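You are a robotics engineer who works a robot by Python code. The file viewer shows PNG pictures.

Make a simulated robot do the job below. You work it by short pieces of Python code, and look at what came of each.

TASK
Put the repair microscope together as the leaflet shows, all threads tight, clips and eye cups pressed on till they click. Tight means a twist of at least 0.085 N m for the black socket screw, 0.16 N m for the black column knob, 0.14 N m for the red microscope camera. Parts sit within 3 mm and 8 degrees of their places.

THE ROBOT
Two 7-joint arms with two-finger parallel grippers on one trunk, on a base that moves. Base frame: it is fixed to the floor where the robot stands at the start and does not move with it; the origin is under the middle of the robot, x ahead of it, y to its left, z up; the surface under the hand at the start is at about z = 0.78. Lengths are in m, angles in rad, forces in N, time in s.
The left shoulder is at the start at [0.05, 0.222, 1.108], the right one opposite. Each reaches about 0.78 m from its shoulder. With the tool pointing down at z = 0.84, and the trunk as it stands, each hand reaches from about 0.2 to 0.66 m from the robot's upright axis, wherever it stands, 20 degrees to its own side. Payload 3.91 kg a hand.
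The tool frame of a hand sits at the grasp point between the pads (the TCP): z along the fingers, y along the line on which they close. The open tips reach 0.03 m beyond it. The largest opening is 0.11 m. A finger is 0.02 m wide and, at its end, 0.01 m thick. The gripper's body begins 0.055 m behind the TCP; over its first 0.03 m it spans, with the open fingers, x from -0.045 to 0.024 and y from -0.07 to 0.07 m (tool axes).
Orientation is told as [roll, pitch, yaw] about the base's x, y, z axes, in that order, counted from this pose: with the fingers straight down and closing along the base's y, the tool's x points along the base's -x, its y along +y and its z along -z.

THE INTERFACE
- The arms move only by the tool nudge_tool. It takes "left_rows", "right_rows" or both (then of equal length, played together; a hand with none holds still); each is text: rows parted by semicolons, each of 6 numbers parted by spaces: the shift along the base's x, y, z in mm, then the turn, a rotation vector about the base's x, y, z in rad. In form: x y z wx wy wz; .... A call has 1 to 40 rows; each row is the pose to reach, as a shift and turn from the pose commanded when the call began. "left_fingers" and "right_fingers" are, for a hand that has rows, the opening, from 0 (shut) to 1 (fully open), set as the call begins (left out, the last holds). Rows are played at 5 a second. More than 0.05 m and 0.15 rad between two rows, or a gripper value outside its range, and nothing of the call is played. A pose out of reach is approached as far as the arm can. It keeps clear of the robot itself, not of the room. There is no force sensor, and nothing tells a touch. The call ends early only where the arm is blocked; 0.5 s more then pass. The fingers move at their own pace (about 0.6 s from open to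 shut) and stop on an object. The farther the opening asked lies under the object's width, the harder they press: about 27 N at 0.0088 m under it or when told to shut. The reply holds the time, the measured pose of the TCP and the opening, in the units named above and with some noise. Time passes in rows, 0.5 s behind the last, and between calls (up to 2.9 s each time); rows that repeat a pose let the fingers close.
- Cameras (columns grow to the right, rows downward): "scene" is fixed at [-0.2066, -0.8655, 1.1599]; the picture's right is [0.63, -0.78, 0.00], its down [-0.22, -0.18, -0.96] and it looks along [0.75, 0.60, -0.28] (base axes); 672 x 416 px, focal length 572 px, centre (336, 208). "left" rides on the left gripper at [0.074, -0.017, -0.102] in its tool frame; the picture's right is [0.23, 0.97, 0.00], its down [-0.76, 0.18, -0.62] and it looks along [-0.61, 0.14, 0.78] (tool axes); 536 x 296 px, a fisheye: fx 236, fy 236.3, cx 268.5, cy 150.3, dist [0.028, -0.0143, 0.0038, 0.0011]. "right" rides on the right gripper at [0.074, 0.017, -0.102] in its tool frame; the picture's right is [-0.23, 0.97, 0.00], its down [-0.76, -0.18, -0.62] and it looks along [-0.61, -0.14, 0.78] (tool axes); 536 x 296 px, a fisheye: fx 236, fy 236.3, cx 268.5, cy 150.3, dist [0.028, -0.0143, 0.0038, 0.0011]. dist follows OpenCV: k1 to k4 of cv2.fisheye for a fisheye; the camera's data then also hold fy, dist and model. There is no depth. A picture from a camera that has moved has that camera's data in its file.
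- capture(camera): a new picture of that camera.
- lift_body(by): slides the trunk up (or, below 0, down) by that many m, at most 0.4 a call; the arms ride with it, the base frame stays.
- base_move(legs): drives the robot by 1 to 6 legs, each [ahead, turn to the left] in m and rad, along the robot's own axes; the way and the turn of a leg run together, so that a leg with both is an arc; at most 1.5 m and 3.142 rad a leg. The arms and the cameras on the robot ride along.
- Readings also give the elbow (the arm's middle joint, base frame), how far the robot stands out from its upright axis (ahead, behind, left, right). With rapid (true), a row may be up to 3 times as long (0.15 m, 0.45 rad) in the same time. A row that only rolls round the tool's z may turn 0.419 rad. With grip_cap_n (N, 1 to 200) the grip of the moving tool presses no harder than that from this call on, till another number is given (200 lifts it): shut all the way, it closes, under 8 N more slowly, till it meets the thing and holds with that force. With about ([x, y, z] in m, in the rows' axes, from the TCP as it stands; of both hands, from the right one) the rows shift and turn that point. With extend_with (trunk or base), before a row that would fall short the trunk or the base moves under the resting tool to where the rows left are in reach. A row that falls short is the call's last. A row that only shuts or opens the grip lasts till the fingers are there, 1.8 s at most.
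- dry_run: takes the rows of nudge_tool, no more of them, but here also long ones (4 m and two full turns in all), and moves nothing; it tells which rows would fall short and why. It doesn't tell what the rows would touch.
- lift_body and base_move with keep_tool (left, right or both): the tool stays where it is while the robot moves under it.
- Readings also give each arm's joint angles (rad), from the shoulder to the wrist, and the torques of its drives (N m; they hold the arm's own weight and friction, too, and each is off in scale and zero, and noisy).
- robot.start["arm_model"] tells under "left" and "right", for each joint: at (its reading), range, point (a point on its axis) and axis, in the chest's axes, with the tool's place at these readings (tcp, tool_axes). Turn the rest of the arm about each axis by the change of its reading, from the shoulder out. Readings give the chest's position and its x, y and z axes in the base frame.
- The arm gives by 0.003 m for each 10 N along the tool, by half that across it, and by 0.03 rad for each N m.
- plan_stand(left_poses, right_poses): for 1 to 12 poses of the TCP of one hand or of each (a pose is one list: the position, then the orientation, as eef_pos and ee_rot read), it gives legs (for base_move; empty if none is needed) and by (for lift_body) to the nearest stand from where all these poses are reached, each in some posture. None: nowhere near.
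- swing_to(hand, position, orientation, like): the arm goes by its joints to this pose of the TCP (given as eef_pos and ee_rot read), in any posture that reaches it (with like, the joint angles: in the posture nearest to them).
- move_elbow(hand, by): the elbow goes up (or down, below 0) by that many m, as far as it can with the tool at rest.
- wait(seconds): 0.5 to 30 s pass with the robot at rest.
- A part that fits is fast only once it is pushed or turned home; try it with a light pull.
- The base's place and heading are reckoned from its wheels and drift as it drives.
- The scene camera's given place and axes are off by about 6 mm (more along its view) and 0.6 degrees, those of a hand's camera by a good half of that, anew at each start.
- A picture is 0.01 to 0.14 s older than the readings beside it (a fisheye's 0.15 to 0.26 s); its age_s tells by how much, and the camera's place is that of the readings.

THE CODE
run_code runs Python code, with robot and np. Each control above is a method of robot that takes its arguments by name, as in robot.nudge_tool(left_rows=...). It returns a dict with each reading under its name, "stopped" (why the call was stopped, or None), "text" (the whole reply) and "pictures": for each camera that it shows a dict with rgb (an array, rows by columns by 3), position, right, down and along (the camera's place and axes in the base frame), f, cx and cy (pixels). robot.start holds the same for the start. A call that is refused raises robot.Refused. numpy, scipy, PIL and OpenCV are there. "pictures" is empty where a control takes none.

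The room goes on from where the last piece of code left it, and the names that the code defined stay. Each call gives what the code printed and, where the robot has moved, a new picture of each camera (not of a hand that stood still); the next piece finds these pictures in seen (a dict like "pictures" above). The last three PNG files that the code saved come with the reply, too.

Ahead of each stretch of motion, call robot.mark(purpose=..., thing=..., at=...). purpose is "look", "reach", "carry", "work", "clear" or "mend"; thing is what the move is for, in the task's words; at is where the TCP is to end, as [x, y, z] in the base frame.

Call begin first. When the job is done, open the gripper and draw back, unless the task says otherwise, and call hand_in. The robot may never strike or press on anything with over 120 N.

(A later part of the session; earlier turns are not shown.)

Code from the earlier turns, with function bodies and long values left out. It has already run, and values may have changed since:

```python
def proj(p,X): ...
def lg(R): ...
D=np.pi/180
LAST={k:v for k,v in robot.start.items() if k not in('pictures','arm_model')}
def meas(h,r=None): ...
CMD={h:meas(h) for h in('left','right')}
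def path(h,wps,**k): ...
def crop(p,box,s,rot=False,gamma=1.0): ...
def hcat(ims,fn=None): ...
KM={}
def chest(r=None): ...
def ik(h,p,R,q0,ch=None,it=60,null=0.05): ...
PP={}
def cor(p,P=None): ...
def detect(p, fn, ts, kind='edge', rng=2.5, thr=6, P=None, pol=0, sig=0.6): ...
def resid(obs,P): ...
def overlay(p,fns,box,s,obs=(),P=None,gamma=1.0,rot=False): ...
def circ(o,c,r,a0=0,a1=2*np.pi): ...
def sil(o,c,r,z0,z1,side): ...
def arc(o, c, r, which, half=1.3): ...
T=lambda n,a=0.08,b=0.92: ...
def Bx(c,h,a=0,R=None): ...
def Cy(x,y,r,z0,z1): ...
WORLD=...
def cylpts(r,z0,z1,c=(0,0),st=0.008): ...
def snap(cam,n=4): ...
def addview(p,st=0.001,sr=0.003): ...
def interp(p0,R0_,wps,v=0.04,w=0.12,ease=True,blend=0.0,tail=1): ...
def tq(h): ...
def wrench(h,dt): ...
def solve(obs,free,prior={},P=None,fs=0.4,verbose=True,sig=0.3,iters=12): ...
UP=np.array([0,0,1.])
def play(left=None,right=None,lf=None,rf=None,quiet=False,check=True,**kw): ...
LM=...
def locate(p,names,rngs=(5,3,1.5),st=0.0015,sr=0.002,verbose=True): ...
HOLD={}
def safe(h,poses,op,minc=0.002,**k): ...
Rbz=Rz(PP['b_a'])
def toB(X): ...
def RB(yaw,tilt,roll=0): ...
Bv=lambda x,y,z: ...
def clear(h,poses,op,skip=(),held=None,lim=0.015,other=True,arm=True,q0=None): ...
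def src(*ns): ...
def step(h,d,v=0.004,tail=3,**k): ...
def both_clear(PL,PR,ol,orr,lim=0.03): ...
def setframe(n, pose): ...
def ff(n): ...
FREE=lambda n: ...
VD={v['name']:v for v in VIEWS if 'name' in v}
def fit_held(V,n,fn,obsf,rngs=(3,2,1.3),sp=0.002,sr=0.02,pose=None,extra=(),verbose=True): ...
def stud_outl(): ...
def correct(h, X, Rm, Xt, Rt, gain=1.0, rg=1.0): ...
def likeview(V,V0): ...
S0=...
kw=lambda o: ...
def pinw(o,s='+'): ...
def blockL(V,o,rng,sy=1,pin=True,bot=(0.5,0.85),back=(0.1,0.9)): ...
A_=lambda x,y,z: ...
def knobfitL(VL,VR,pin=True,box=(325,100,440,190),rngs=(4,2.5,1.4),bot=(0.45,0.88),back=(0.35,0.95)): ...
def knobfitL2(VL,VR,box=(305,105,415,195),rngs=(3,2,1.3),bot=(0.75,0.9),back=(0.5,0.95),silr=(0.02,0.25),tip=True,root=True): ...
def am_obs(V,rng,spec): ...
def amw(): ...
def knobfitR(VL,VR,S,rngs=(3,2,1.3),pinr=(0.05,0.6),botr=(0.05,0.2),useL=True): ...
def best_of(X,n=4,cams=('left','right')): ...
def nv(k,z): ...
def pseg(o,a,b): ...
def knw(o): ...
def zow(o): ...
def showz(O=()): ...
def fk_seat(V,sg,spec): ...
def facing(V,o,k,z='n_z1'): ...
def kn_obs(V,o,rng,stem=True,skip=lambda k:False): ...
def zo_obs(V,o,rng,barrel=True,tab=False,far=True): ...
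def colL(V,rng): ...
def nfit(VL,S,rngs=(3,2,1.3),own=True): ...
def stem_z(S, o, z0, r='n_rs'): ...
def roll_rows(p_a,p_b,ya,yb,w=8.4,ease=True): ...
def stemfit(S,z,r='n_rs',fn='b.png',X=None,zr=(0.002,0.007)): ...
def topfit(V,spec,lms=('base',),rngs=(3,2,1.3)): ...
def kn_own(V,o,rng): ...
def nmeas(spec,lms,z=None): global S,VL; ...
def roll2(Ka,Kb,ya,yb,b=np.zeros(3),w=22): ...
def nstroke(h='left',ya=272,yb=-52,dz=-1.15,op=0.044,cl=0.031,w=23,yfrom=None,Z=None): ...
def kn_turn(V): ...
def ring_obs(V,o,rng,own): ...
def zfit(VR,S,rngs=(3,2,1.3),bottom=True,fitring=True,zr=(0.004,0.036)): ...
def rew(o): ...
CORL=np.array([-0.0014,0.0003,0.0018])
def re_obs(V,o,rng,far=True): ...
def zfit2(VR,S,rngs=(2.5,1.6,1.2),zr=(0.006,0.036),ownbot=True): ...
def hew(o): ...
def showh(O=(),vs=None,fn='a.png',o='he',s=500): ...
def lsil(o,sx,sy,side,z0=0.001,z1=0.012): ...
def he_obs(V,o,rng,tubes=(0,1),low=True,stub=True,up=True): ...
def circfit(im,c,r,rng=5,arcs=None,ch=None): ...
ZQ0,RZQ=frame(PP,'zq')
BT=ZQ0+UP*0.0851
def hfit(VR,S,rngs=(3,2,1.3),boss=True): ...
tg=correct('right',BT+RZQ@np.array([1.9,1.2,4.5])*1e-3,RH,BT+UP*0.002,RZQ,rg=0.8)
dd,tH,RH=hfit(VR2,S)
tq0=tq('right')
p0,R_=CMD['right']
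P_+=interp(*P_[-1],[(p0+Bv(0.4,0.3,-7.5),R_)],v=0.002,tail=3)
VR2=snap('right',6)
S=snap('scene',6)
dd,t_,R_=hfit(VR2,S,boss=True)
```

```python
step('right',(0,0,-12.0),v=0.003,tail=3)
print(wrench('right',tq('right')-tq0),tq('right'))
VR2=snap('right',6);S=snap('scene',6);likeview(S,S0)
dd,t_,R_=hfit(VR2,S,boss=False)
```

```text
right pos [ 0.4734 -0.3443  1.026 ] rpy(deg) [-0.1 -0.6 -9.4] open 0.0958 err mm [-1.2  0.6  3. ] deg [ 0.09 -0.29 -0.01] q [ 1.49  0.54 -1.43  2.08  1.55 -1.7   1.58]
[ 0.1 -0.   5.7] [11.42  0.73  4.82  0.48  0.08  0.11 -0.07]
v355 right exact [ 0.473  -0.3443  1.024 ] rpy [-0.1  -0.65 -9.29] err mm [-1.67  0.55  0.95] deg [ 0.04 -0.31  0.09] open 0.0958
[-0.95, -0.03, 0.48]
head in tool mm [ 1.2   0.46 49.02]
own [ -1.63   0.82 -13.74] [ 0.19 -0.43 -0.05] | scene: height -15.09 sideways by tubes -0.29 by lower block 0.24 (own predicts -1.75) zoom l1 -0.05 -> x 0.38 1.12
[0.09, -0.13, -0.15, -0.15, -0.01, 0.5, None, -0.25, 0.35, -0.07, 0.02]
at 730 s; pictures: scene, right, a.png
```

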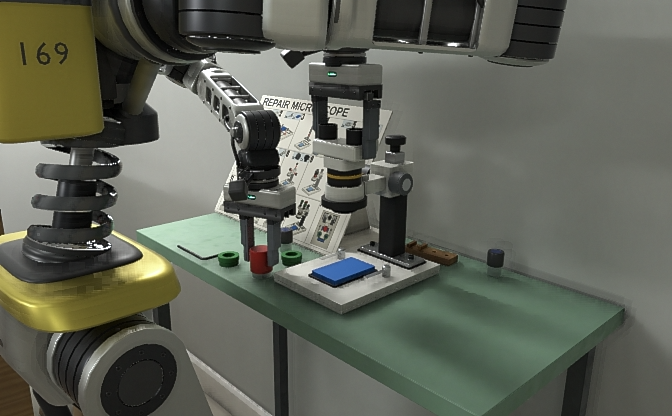

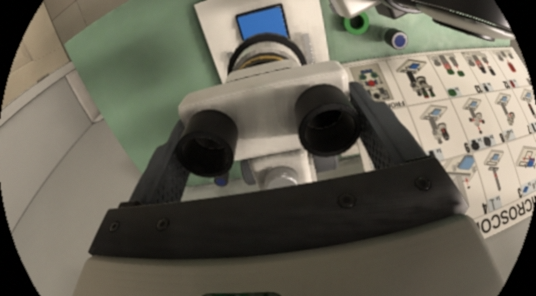

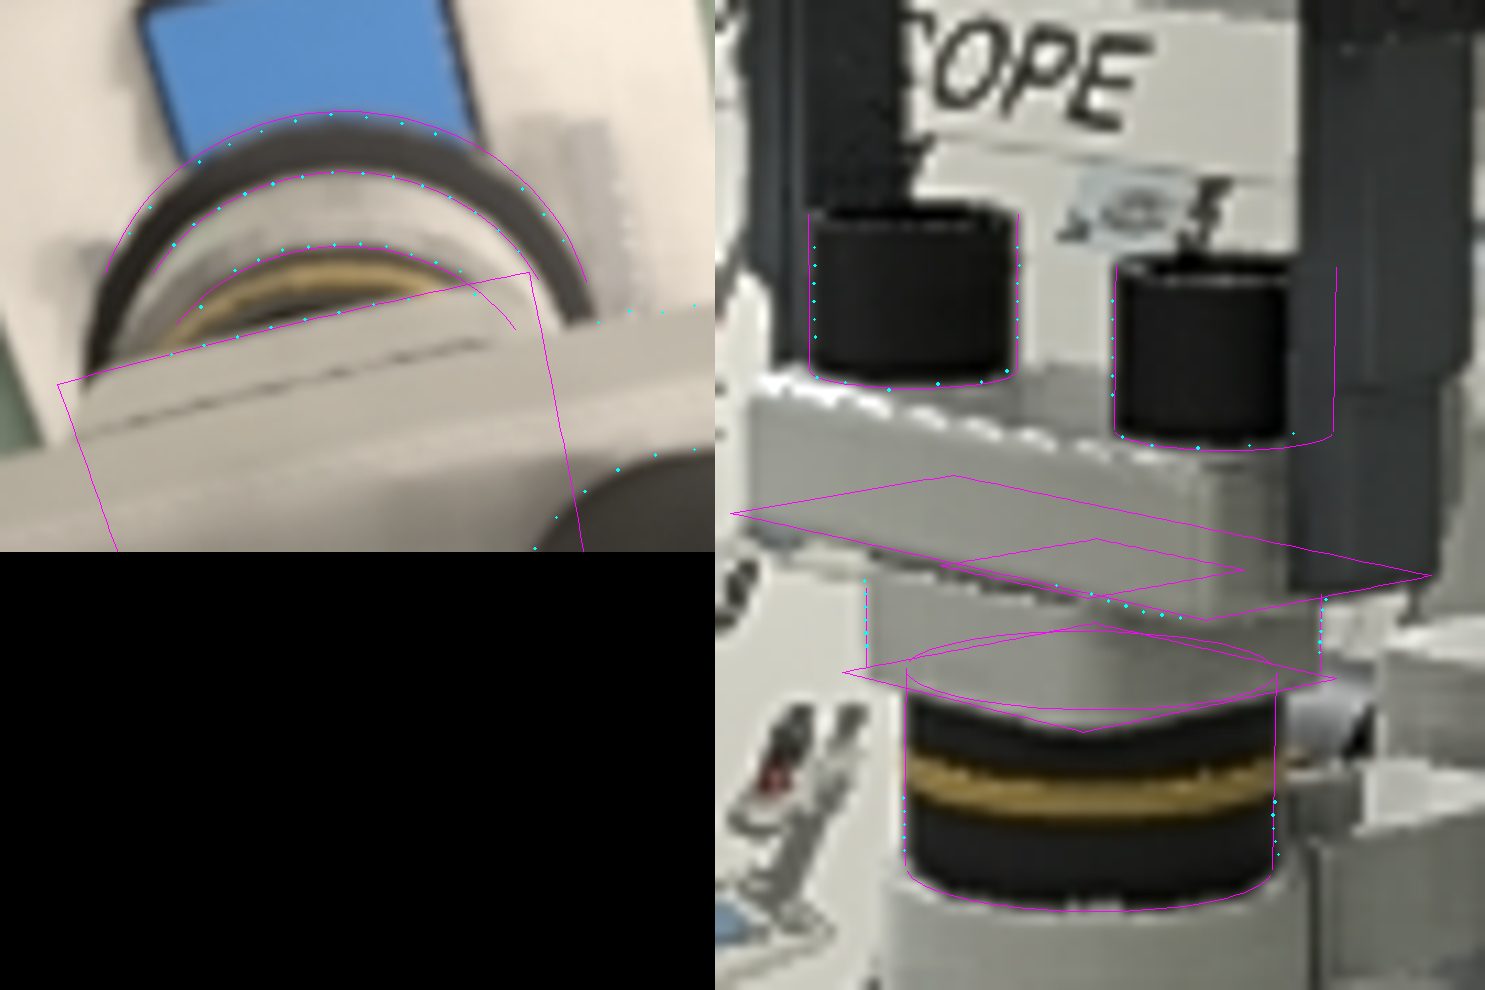

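```python
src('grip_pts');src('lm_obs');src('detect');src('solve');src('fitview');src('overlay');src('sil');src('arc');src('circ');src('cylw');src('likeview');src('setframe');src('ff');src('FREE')
print(LM['eye1']);print({k:round(v,5) for k,v in PP.items() if k[:2] in('e1','e2','e_','u1','u2','u_','d_','h_')})
print(WORLD['eye2'],WORLD['wall'])
print(list(VD.keys())[-30:])
hcat([crop(S,(470,235,520,290),12),crop(S,(205,215,315,290),8)],'a.png')
```

```text
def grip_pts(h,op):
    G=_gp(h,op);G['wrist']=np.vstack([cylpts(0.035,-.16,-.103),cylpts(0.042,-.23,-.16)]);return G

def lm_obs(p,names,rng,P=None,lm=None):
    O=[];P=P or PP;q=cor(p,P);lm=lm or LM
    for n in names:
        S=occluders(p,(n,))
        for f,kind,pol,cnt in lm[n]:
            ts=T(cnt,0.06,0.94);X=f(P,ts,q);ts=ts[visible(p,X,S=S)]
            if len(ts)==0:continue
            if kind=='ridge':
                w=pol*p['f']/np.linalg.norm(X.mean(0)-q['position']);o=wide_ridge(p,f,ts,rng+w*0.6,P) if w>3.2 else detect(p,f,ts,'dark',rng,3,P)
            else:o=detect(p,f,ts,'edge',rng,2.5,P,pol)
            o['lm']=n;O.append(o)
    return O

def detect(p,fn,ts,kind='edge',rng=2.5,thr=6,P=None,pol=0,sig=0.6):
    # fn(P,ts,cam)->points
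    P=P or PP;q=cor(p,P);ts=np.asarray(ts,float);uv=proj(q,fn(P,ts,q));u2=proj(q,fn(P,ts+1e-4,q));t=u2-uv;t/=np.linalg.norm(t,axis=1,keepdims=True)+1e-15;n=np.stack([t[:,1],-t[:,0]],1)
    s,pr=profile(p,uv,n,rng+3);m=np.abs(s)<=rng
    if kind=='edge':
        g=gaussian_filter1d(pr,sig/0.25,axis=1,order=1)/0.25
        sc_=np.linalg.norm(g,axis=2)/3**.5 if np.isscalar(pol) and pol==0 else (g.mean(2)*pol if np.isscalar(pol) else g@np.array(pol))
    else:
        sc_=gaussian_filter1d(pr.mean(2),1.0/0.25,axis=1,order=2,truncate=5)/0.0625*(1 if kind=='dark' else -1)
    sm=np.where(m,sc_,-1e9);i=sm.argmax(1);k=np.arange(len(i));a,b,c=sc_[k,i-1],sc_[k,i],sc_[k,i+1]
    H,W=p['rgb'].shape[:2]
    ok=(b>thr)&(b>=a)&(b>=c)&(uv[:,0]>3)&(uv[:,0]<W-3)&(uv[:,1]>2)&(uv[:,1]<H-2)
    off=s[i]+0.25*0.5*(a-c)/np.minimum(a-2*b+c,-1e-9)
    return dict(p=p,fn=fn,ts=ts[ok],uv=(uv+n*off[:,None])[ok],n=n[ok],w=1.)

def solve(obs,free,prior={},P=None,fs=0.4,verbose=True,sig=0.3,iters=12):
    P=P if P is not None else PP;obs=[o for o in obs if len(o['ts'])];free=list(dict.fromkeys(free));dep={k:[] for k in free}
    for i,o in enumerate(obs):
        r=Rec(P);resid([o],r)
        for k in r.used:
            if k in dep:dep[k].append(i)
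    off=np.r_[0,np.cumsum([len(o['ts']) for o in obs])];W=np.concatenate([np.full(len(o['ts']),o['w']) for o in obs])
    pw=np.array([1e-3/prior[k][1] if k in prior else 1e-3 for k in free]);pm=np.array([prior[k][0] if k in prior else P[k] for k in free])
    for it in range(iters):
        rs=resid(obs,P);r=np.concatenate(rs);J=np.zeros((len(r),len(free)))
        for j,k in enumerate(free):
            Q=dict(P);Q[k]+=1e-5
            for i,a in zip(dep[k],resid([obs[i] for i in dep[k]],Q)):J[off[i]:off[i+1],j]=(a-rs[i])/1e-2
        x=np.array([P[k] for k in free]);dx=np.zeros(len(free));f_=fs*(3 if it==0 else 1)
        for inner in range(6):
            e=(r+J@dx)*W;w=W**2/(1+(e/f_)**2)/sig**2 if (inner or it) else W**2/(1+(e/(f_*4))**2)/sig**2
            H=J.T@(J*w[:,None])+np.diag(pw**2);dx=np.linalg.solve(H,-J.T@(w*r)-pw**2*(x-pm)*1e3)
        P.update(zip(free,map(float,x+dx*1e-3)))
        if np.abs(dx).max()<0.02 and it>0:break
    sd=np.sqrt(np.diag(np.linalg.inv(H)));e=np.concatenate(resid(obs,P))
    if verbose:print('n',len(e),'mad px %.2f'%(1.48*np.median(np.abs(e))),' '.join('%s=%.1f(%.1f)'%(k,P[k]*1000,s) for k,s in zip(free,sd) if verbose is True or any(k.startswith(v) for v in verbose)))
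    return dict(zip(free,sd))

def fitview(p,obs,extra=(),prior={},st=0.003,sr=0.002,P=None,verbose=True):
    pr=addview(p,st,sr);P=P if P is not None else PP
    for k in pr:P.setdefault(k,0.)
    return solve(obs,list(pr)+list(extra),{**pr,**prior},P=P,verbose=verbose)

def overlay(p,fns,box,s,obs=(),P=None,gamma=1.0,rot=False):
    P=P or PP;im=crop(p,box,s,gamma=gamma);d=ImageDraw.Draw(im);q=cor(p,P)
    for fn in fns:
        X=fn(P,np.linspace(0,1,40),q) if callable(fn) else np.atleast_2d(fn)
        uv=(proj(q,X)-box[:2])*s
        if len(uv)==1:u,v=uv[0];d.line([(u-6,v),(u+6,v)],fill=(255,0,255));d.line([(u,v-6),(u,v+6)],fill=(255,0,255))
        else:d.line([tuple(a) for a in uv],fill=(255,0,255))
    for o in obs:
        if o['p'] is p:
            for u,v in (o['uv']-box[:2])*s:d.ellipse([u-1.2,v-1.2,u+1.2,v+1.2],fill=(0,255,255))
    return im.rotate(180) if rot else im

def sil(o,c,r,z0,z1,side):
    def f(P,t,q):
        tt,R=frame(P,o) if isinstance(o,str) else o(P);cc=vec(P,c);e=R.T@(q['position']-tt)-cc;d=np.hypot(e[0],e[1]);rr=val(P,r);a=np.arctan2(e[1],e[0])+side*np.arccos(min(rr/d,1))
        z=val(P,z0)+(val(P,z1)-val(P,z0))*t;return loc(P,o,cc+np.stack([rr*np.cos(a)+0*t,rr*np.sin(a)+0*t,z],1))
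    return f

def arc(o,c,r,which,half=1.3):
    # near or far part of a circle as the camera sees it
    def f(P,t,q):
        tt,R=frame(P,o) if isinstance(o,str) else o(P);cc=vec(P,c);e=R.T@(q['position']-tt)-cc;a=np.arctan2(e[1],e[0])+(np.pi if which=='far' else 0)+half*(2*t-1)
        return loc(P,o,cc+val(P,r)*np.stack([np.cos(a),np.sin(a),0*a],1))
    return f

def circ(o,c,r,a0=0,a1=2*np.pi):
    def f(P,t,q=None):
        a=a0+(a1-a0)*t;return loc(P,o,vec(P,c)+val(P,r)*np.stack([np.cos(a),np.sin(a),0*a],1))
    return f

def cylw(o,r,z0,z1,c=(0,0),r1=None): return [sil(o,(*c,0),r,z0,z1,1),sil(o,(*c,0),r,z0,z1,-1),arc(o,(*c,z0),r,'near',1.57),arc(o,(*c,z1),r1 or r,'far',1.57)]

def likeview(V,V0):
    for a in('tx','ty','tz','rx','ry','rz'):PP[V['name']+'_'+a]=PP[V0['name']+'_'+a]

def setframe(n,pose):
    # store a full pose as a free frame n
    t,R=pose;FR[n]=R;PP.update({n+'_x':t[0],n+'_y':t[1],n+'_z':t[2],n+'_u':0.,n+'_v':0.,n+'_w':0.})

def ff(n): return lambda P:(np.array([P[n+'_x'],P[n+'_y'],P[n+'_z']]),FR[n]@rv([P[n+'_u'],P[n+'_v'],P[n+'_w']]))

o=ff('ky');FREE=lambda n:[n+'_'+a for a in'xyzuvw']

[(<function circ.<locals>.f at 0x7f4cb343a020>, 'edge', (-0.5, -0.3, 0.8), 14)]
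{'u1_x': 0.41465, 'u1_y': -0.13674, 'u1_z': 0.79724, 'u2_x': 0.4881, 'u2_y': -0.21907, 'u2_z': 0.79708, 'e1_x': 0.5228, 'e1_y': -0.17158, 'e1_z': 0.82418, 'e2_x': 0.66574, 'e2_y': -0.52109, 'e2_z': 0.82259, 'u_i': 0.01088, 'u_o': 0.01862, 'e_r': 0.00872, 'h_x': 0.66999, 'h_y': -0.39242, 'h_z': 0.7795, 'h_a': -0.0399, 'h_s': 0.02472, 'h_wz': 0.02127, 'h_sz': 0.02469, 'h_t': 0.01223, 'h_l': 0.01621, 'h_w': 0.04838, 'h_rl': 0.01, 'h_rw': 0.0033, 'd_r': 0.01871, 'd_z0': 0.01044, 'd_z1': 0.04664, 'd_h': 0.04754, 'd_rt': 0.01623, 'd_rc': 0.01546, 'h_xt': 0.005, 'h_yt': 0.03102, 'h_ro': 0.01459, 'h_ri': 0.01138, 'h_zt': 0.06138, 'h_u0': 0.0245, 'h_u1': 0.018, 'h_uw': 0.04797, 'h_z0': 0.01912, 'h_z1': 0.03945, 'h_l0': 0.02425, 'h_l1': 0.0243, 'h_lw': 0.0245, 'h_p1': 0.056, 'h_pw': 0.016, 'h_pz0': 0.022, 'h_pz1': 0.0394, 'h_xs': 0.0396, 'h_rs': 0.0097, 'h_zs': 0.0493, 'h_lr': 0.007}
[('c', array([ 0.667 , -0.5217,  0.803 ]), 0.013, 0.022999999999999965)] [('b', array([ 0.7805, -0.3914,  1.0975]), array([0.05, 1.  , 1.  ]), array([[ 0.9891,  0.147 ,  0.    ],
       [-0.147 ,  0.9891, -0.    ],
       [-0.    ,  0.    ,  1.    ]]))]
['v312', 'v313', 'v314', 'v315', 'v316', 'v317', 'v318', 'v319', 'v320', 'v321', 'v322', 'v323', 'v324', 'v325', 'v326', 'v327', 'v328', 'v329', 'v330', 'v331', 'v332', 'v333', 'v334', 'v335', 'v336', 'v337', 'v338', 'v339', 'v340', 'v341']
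at 730 s; pictures: a.png
```

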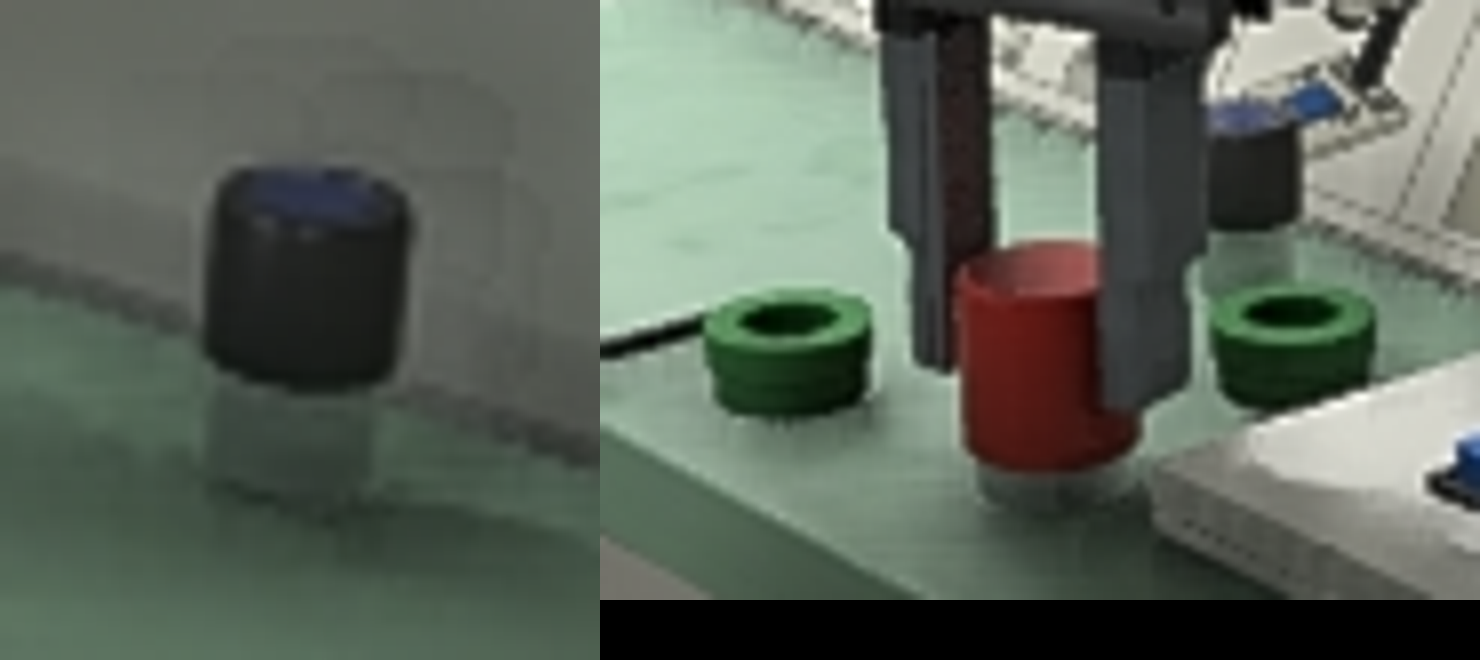

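```python
HD0=ZQ0+RZQ@np.array([0,0,0.0705]);RHD=RZQ.copy()
H_=lambda x,y,z:HD0+RHD@np.array([x,y,z])
print(HD0,toB(HD0),toB([0.66574,-0.52109,0.82]))
WORLD['headM']=[Bx(H_(0,0,0.0095),(0.0245,0.0245,0.0095),R=RHD),Bx(H_(-0.003,0,0.0293),(0.0213,0.048,0.0102),R=RHD),Bx(H_(0.037,0,0.031),(0.019,0.017,0.009),R=RHD),Cy(*H_(0.04,0,0)[:2],0.0097,HD0[2]+0.039,HD0[2]+0.0495)]+[Cy(*H_(-0.005,y,0)[:2],0.0146,HD0[2]+0.039,HD0[2]+0.0615) for y in(0.031,-0.031)]
VL=snap('left',6);OL=locate(VL,['base','mat','cup1','cup2','eye1'])
O=fit_held(VL,'red','rd',lambda V,o,r:re_obs(V,o,r),rngs=(5,3,2,1.3),sp=0.002,sr=0.004,pose=(np.array([0.4158,-0.2181,0.78]),Rbz))
t_,R_=ff('rd')(PP);print(t_,lg(R_@Rbz.T)/D,(HOLD['red'][0]+CORL)*1000)
RW=rew(ff('rd'));hcat([overlay(VL,sum(RW.values(),[]),(190,40,350,190),6,O),crop(VL,(0,0,536,296),1.5)],'a.png')
```

```text
[ 0.475  -0.3444  0.9756] [-0.1141  0.0016  0.1781] [ 0.1006 -0.1451  0.0225]
v357 left exact [ 0.4182 -0.2162  0.8337] rpy [-0.03  0.28 11.72] err mm [1.41 2.39 1.22] deg [0.33 0.08 0.19] open 0.0366
n 99 mad px 0.14 v357_tx=-2.1(0.1) v357_rx=1.4(0.8) v357_ty=-0.9(0.2) v357_ry=-2.2(1.0) v357_tz=-1.9(0.1) v357_rz=-2.6(0.6)
n 35 mad px 0.30 rd_x=415.4(0.2) rd_y=-217.6(0.2) rd_z=779.7(0.3) rd_u=-0.5(3.0) rd_v=-6.9(2.5) rd_w=-0.0(4.0)
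red in tool mm [ 0.96 -0.26 52.28]
[ 0.4154 -0.2176  0.7797] [-0.0848 -0.3882 -0.    ] [-0.4435  0.038  54.076 ]
at 730 s; pictures: a.png
```

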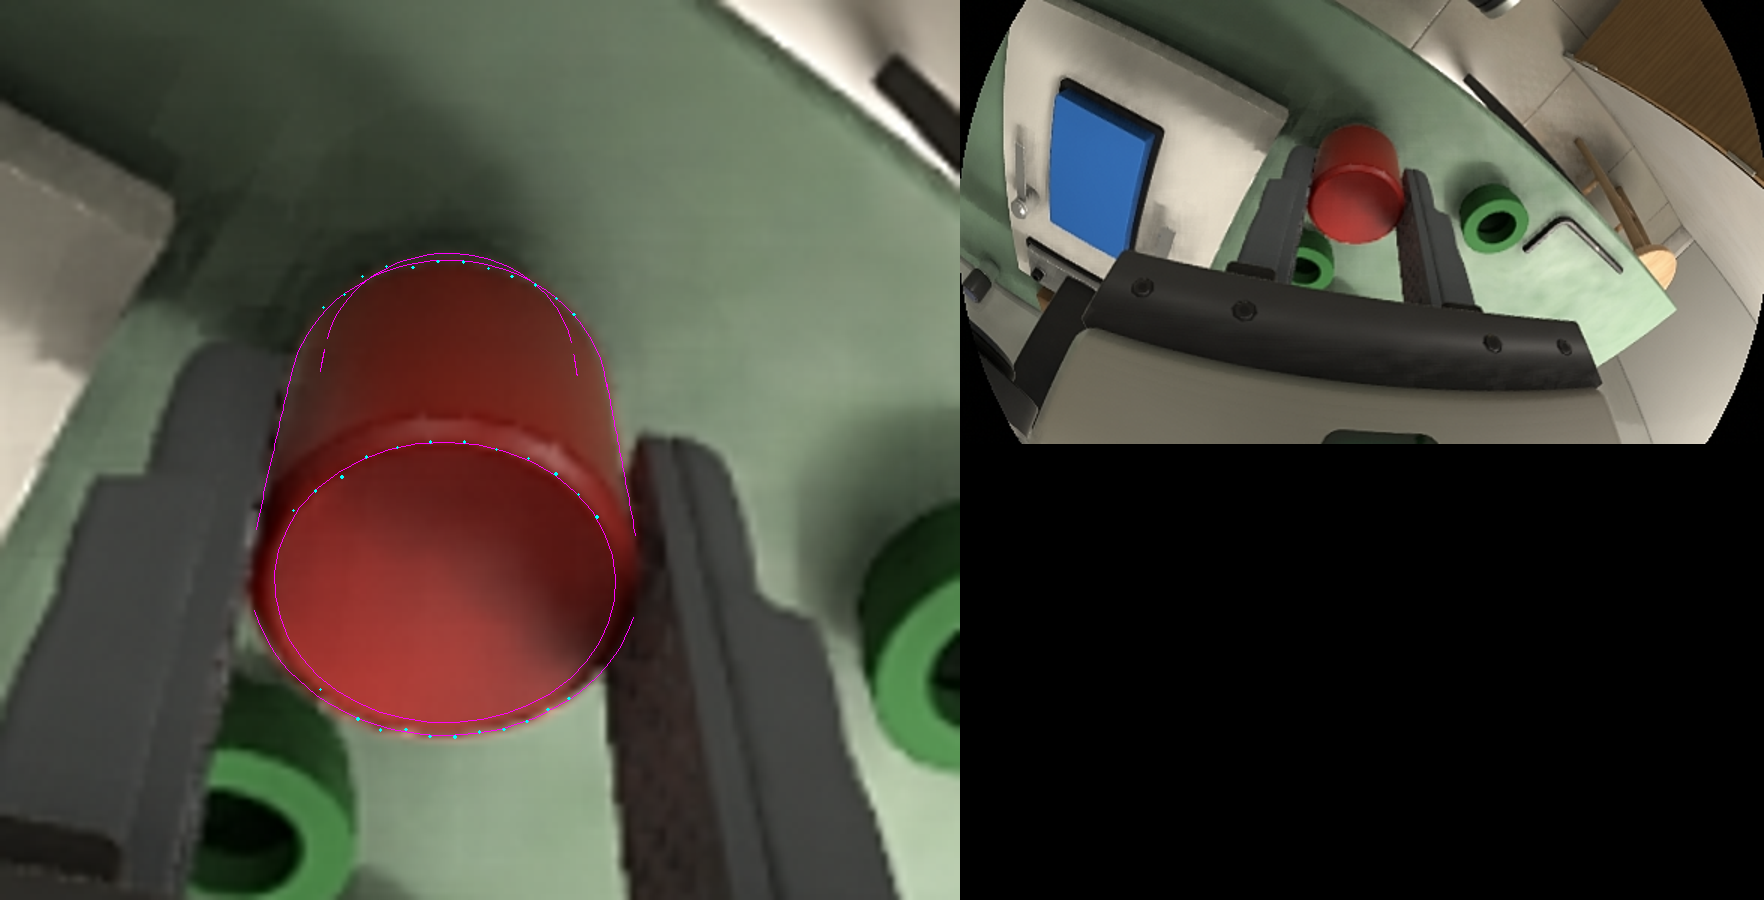

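```python
ST=H_(0.040,0,0.0493);print(ST,chest()[0],LAST['trunk travel left (down, up)'],LAST['left_joint angles'],LAST['right_joint angles'])
print(KM['left']['lo'],KM['left']['hi'])
WORLD.pop('red',None);LM.pop('red',None)
heldR=HOLD['red'][0]+cylpts(0.0187,-0.0475,0.0)
p0,R_=CMD['left']
KH=ST+UP*(0.054+0.016)
for dzc in(0,0.04,0.08):
    ch=(chest()[0]+UP*dzc,chest()[1]);q=np.array(LAST['left_joint angles'])
    for p,R in interp(p0,R_,[(p0+UP*0.2,RB(100,0)),(KH,RB(200,0)),(KH,RB(272,0))]):q,e=ik('left',p,R,q,ch,it=25,null=0.02)
    print(dzc,np.round(q,2),e)
    for p,R in roll_rows(KH,KH-UP*0.026,272,-52):q,e=ik('left',p,R,q,ch,it=25,null=0.02)
    print(dzc,np.round(q,2),e)
E2=np.array([0.66574,-0.52109,0.805])
for tl in(15,20,25):
  for yw in(0,):
    RE=RB(yw,tl);G=E2+Bv(3,0,0)-RE[:,2]*0.0295;p0,R_=CMD['right']
    P_=interp(p0,R_,[(p0+UP*0.06,R_),(p0+Bv(20,-130,60),RB(yw,tl*0.4)),(G-RE[:,2]*0.05,RE),(G,RE)],blend=0.03)
    print(tl,yw,G);clear('right',P_,0.06,skip=('headM',),lim=0.04)
```

```text
[ 0.5145 -0.3506  1.0249] [ 0.1353 -0.2328  1.1972] [-0.44, 0.043] [1.314, 0.382, -1.972, 2.058, -2.03, 1.262, -1.028] [1.492, 0.539, -1.426, 2.075, 1.552, -1.695, 1.581]
[-1.1519 -0.4014 -2.5656  0.0349 -2.8623 -2.0071 -3.002 ] [2.9671 2.5656 2.5656 2.5133 2.8623 2.0071 3.002 ]
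0 [ 2.21 -0.07 -2.02  1.48 -0.84  1.24  2.83] 2.0507410315834074e-16
0 [ 1.82  0.02 -1.64  1.5  -1.32  1.52 -2.62] 1.3514102488536648e-16
0.04 [ 2.11 -0.07 -2.02  1.51 -0.95  1.19  2.89] 3.0732113428550336e-16
0.04 [ 1.74  0.02 -1.68  1.52 -1.4   1.47 -2.61] 2.4315757565466653e-16
0.08 [ 1.97 -0.05 -1.99  1.52 -1.12  1.19  2.97] 3.7123108305685506e-16
0.08 [ 1.65  0.02 -1.72  1.52 -1.48  1.43 -2.6 ] 4.816666735100146e-17
15 0 [ 0.6612 -0.5204  0.8335]
right 16 rows; near: finger-eye2 16.6@13, body-wall 21.1@14, finger-table 22.4@14, finger-zoomM 25.6@0, finger-wall 31.7@14, finger-holder 39.8@14 | ik err 0.0000 margin 0.34 q_end [ 1.16  0.65 -1.51  1.3   1.11 -1.11  0.79]
20 0 [ 0.6587 -0.52    0.8327]
right 16 rows; near: finger-eye2 16.6@14, finger-table 21.6@14, finger-zoomM 25.6@0, body-wall 29.7@14, finger-wall 32.0@14, body-fkR 39.3@10, finger-holder 39.6@14 | ik err 0.0000 margin 0.31 q_end [ 1.13  0.69 -1.51  1.39  0.99 -1.06  0.88]
25 0 [ 0.6564 -0.5197  0.8317]
right 16 rows; near: finger-eye2 16.6@14, finger-table 20.8@14, finger-zoomM 25.5@0, finger-wall 32.3@14, body-fkR 36.4@10, body-wall 38.4@14, finger-holder 39.4@14 | ik err 0.0000 margin 0.29 q_end [ 1.09  0.72 -1.5   1.47  0.86 -1.01  0.97]
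at 730 s; pictures: none, as the robot has not moved
```

```python
p0,R_=CMD['right'];pl,Rl=CMD['left']
robot.mark(purpose='clear',thing='head',at=list(map(float,p0+UP*0.062)))
play(right=[(p0+UP*0.0015,R_)]*2,quiet=True,check=False)
PR=[CMD['right']]*2+path('right',[(p0+UP*0.062,R_)],v=0.02,tail=1)
PL=[(pl+UP*0.003,Rl),(pl+UP*0.008,Rl),(pl+UP*0.016,Rl)]+interp(pl+UP*0.016,Rl,[(pl+UP*0.05,Rl),(pl+UP*0.10+Bv(0,10,0),RB(45,0))],v=0.025,blend=0.02,tail=0)
print(len(PL),len(PR))
safe('left',PL,0.037,held=heldR,lim=0.02,minc=0.0,skip=(('held','table'),));safe('right',PR,0.11,lim=0.01);both_clear(PL,PR,0.037,0.11)
play(left=PL,right=PR,rf=1.0)
VR2=snap('right',6);VL=snap('left',4);S=snap('scene',6);likeview(S,S0)
hcat([crop(VR2,(150,0,400,200),4,gamma=0.8),crop(S,(300,100,420,220),7)],'a.png')
```

```text
10 9
left 10 rows; near: finger-base 11.4@0, held-base 17.8@0 | ik err 0.0000 margin 0.28 q_end [ 1.49  0.46 -1.79  2.23 -1.78  1.42 -0.59]
right 9 rows; near: finger-headM 6.3@0 | ik err 0.0000 margin 0.37 q_end [ 1.9   0.54 -1.64  2.03  1.86 -1.54  1.53]
two arms: hands 40@9, Lhand-Rarm 122@9, Rhand-Larm 37@3, arms 121@9
left pos [ 0.4186 -0.2074  0.9346] rpy(deg) [ 0.1 -0.2 36.9] open 0.0366 err mm [0.3 1.3 2.1] deg [ 0.15 -0.1   0.35] q [ 1.46  0.46 -1.77  2.24 -1.8   1.44 -0.58]
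right pos [ 0.474  -0.3437  1.0865] rpy(deg) [-0.2 -0.6 -9.4] open 0.1098 err mm [-0.6  1.2  1.5] deg [-0.02 -0.22 -0.01] q [ 1.65  0.53 -1.39  2.04  1.73 -1.74  1.58]
v358 right exact [ 0.4738 -0.3432  1.0844] rpy [-0.08 -0.57 -9.38] err mm [-0.85  1.69 -0.65] deg [ 0.07 -0.23 -0.  ] open 0.1098
v359 left exact [ 0.4176 -0.208   0.934 ] rpy [ 0.18 -0.09 37.02] err mm [-0.71  0.73  1.45] deg [0.2  0.04 0.48] open 0.0366
at 732 s; pictures: scene, right, left, a.png
```

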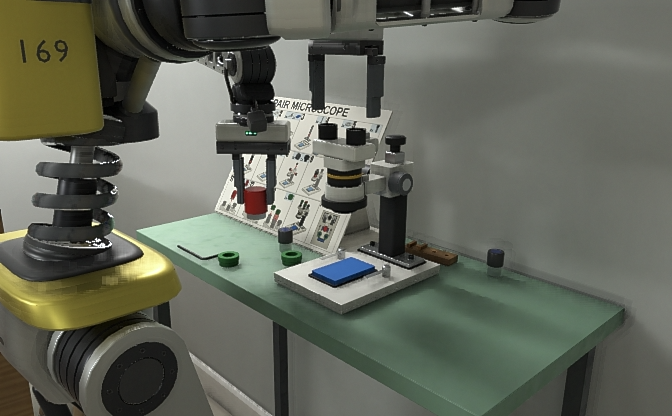

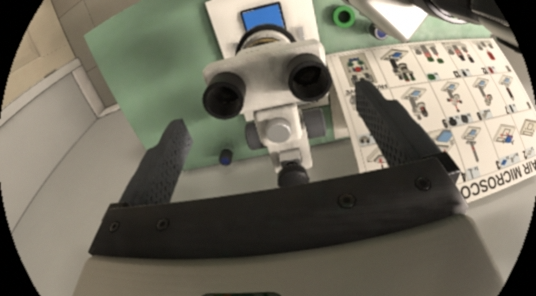

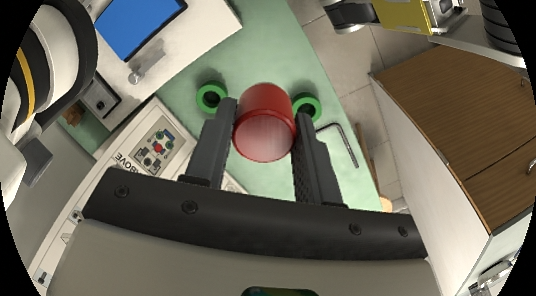

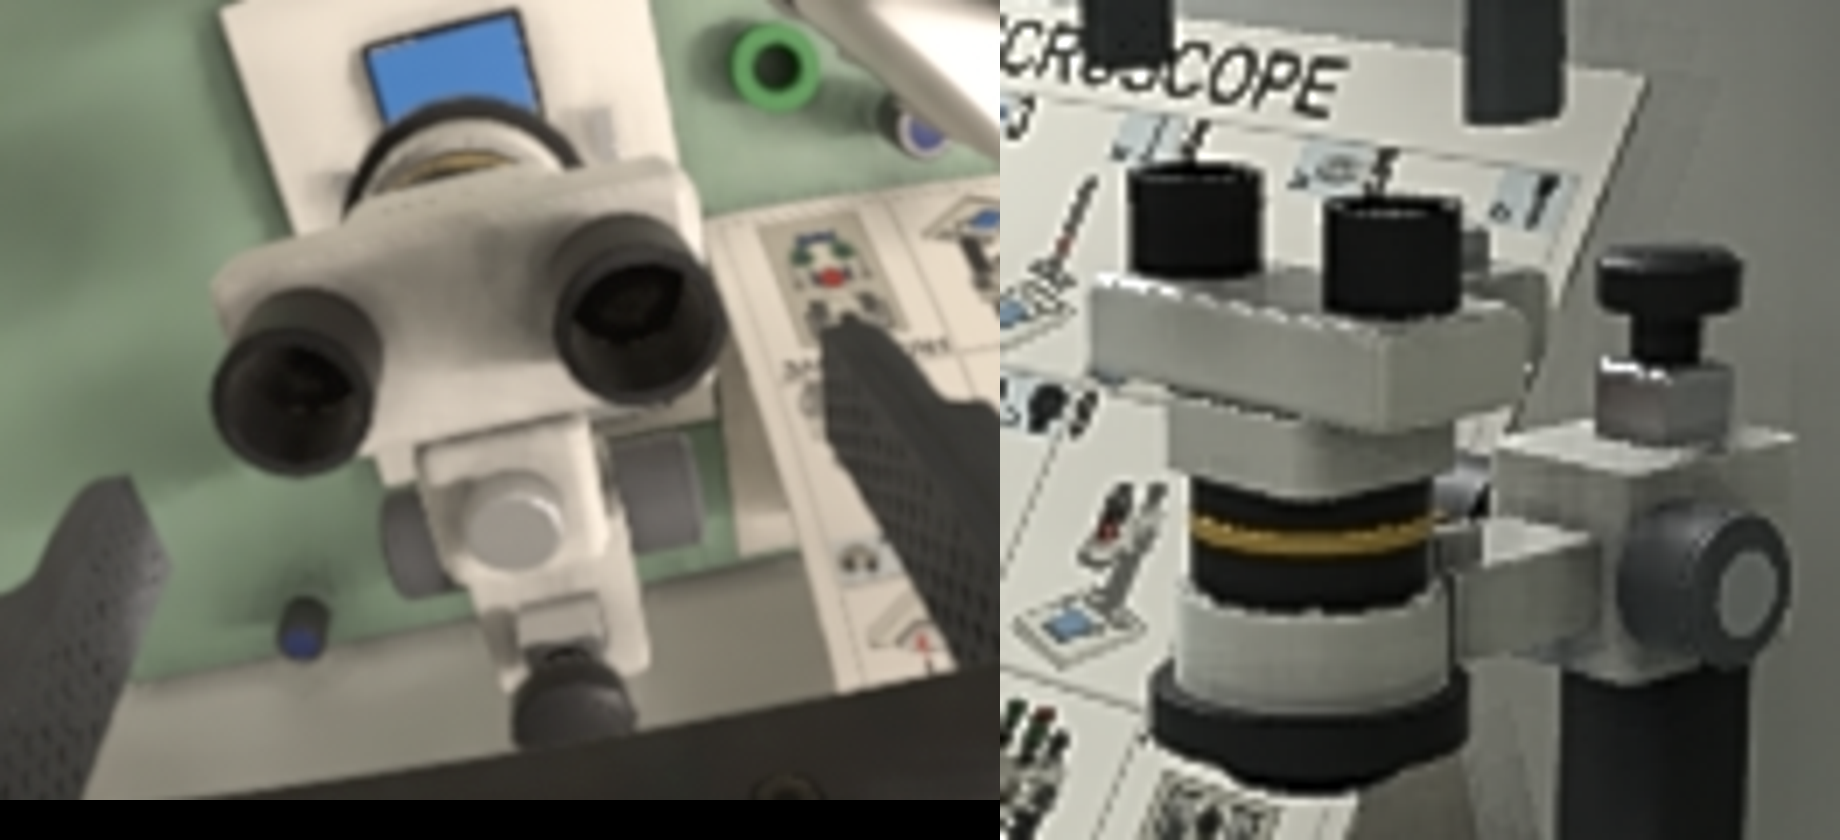

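```python
VRhm=VR2;Shm=S;VLr1=VL
OL=locate(VR2,['base','mat','cup2','eye2'])
setframe('hm',(HD0,RHD));o=ff('hm');HW=hew(o)
def hm_obs(V,o,rng,stub=True,tubes=(0,1),inner=True,base=True):
    HW=hew(o);O=[];e=lambda f,n,a=0.08,b=0.92,thr=3,r=None:O.append(detect(V,f,T(n,a,b),'edge',r or rng,thr))
    for i in tubes:
        y=('-h_yt','h_yt')[i]
        if base:e(HW['tubeB'][i],12)
        e(HW['tubeS'][2*i],5,thr=5);e(HW['tubeS'][2*i+1],5,thr=5);e(arc(o,('-h_xt',y,'h_zt'),'h_ro','far',1.3),12,thr=5)
    if stub:
        e(circ(o,('h_xs',0,'h_zs'),'h_rs'),20,0.02,0.98,thr=2,r=min(rng,1.5))
    return O
pr={k:(PP[k],0.002 if k[-1] in'xyz' else 0.004) for k in FREE('hm')}
for rng in(3,2,1.3):
    O=hm_obs(VR2,o,rng,stub=False);OS=hm_obs(S,o,rng,stub=False);OS=[a for i,a in enumerate(OS) if i%4!=3]
    solve(O+OS,FREE('hm'),pr,verbose=rng<1.5)
t_,R_=o(PP);print((t_-HD0)@RHD*1000,lg(RHD.T@R_)/D)
print([round(float(np.median(r)),2) if len(r) else None for r in resid(O+OS,PP)])
hw=HW['tubeO']+HW['tubeI']+HW['tubeB']+HW['tubeS']+HW['stub']+HW['poT']
hcat([overlay(VR2,hw,(195,40,340,160),6.5,O,gamma=0.8),overlay(S,hw+[sil(o,('h_xs',0,0),'h_rs','h_pz1','h_zs',s) for s in(1,-1)],(310,115,385,165),12,OS)],'a.png')
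```

```text
n 52 mad px 0.21 v358_tx=0.2(0.6) v358_rx=-1.3(1.6) v358_ty=-0.3(0.7) v358_ry=-1.2(1.6) v358_tz=-0.5(0.5) v358_rz=1.2(0.8)
n 107 mad px 0.31 hm_x=473.1(0.2) hm_y=-343.8(0.1) hm_z=975.0(0.1) hm_u=1.0(2.3) hm_v=1.6(3.5) hm_w=-1.5(1.6)
[-1.9269  0.3403 -0.6161] [ 0.06    0.0896 -0.0845]
[0.19, -0.14, -0.05, -0.1, -0.01, 0.03, 0.27, -0.16, -0.17, 0.27, 0.48, -0.22, 0.67, 0.49]
at 732 s; pictures: a.png
```

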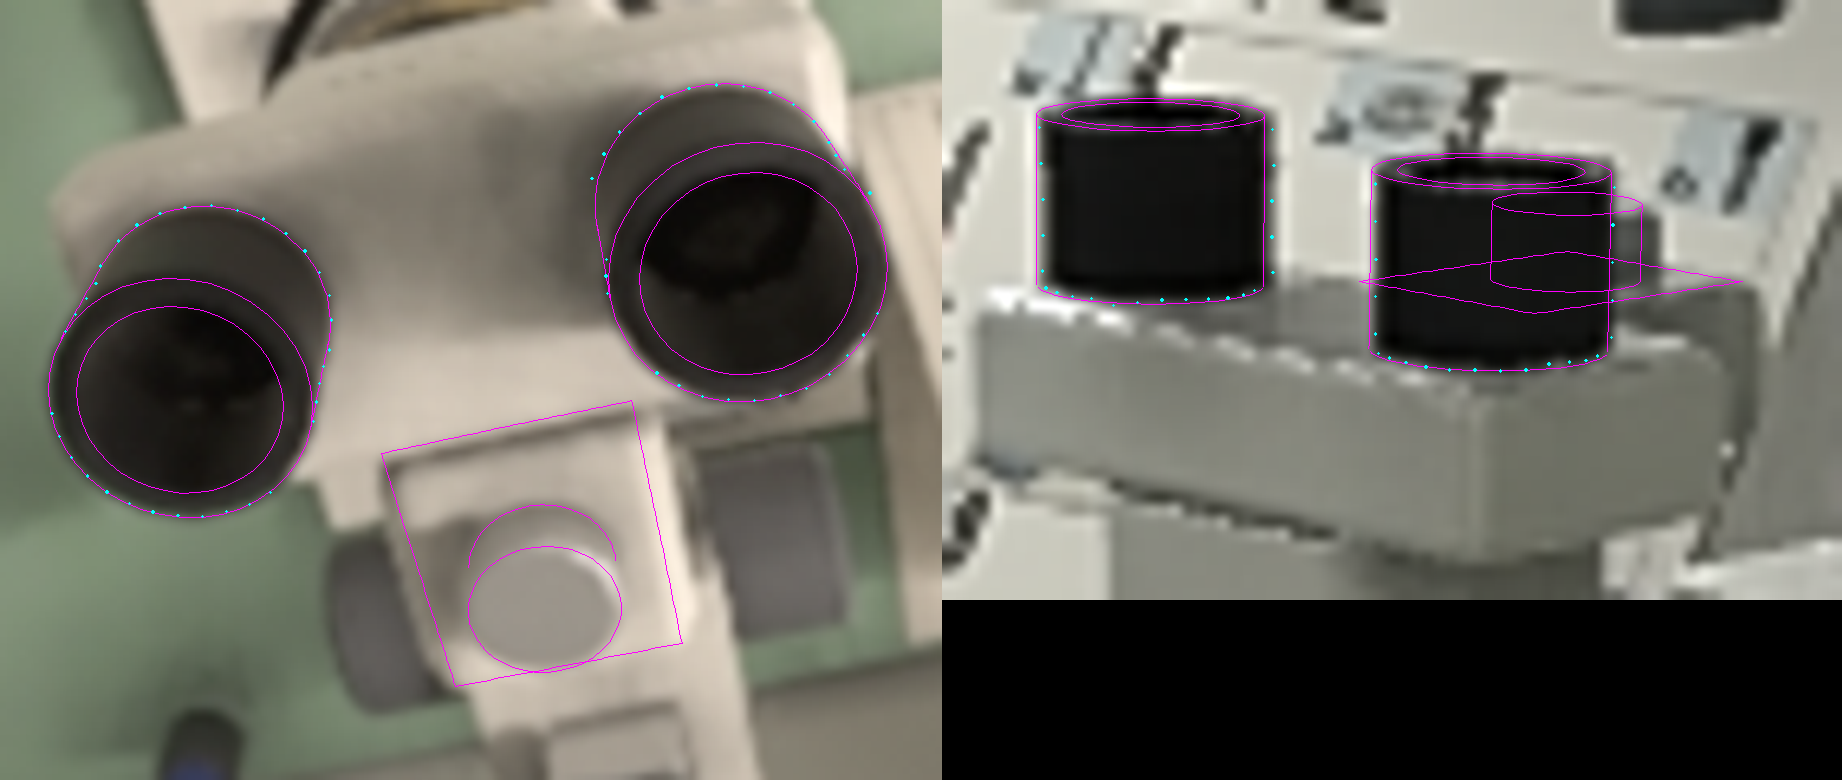

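```python
hcat([crop(VR2,(255,100,310,155),16,gamma=1.3),crop(S,(355,124,380,150),34)],'b.png')
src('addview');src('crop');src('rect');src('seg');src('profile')
print(VR2['rgb'].shape, VR2['rgb'].dtype)
np.set_printoptions(linewidth=200)
print(np.round(S['rgb'][130:142,362:374].mean(2)).astype(int))
```

```text
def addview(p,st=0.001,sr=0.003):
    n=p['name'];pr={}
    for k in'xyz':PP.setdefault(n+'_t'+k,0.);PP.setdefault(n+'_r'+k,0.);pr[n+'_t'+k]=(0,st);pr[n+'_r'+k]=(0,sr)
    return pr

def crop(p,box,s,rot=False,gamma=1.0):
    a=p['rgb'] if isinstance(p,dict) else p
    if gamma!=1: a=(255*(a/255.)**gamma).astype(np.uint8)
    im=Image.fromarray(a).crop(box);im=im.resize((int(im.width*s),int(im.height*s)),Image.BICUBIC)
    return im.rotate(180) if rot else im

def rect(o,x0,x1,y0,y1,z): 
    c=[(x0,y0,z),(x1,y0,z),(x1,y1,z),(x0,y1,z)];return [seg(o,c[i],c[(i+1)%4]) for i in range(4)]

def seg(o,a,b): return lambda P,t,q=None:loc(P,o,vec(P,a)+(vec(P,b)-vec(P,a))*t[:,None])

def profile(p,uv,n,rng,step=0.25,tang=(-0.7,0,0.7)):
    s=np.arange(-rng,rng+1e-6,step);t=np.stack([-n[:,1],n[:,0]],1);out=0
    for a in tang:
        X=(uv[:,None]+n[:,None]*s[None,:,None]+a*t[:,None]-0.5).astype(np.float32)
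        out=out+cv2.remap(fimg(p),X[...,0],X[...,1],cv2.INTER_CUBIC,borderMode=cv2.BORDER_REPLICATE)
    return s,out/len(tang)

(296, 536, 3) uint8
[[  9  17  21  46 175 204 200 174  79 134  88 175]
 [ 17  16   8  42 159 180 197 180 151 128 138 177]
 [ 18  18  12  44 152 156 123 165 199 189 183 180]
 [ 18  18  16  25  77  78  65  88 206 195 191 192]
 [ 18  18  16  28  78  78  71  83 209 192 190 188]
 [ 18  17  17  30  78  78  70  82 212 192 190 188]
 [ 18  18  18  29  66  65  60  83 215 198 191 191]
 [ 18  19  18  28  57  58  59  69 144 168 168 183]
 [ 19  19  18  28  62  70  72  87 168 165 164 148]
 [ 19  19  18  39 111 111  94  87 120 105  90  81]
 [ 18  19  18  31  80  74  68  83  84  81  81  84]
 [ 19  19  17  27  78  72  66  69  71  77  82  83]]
at 732 s; pictures: b.png
```

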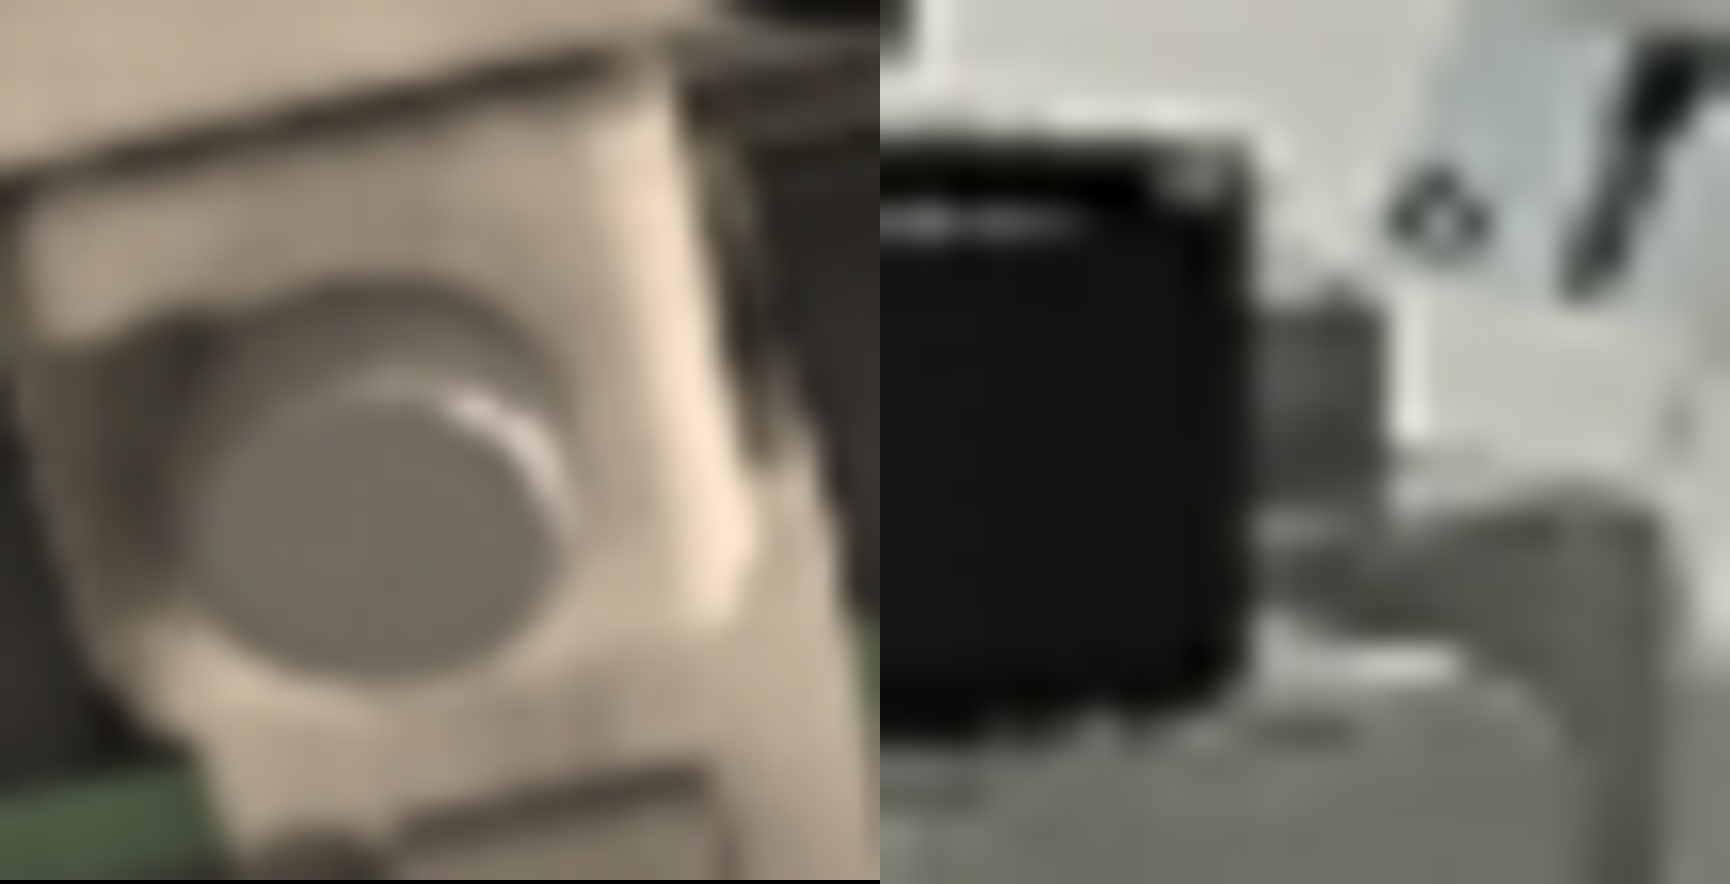

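```python
PP.update(h_xs=0.0415,h_zs=0.048,h_pz1=0.039,h_rs=0.0099)
o=ff('hm');HW=hew(o)
side=1 if proj(cor(S),sil(o,('h_xs',0,0),'h_rs','h_pz1','h_zs',1)(PP,np.array([0.5]),cor(S)))[0,0]>365 else -1
SIDE_R=side;print(side)
for a in OL:a['w']=0.5
pv=addview(VR2,0.0015,0.002)
pr={**{k:(PP[k],0.002 if k[-1] in'xyz' else 0.003) for k in FREE('hm')},**pv,'h_rs':(0.0099,0.0003),'h_pz1':(0.039,0.001),'h_zs':(0.0485,0.0015),'h_xs':(0.041,0.003),'h_ro':(0.01459,0.0001)}
for rng in(2,1.5,1.2):
    O=hm_obs(VR2,o,rng,stub=False);OS=hm_obs(S,o,rng,stub=False);OS=[a for i,a in enumerate(OS) if i%4!=3]
    O2=[detect(VR2,arc(o,('h_xs',0,'h_zs'),'h_rs','far',1.3),T(14),'edge',rng,2),detect(VR2,arc(o,('h_xs',0,'h_pz1'),'h_rs','near',0.8),T(8),'edge',rng,2)]
    O3=[detect(S,sil(o,('h_xs',0,0),'h_rs',0.042,0.046,side),T(5),'edge',rng,5)]
    solve(O+OS+O2+O3+OL,list(pr),pr,verbose=rng<1.5)
t_,R_=o(PP);print((t_-HD0)@RHD*1000,lg(RHD.T@R_)/D)
print([round(float(np.median(r)),2) if len(r) else None for r in resid(O+OS+O2+O3,PP)])
STm=t_+R_@np.array([PP['h_xs'],0,PP['h_zs']]);print(STm,(STm-HD0)@RHD*1000)
hw=HW['tubeO']+HW['tubeI']+HW['tubeB']+HW['tubeS']+HW['stub']+HW['poT']
hcat([overlay(VR2,hw,(195,40,340,160),6.5,O+O2,gamma=0.8),overlay(S,hw+[sil(o,('h_xs',0,0),'h_rs','h_pz1','h_zs',s) for s in(1,-1)],(310,115,385,165),12,OS+O3)],'a.png')
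```

```text
1
n 186 mad px 0.23 hm_x=473.5(0.4) hm_y=-344.5(0.3) hm_z=975.2(0.1) hm_u=-0.5(2.0) hm_v=1.8(2.8) hm_w=-4.4(1.6) v358_tx=0.6(0.5) v358_rx=0.9(1.2) v358_ty=-1.2(0.5) v358_ry=0.0(1.3) v358_tz=0.5(0.2) v358_rz=1.0(1.2) h_rs=10.5(0.2) h_pz1=38.5(0.7) h_zs=46.6(0.4) h_xs=40.4(0.3) h_ro=14.7(0.0)
[-1.4594 -0.2982 -0.3574] [-0.0285  0.1009 -0.2497]
[0.06, -0.18, -0.02, 0.07, 0.09, -0.11, 0.07, -0.09, 0.09, -0.21, 0.07, -0.07, 0.13, 0.02, -0.07, 0.02, 0.19]
[ 0.5135 -0.3509  1.0218] [39.0638 -0.4514 46.198 ]
at 732 s; pictures: a.png
```

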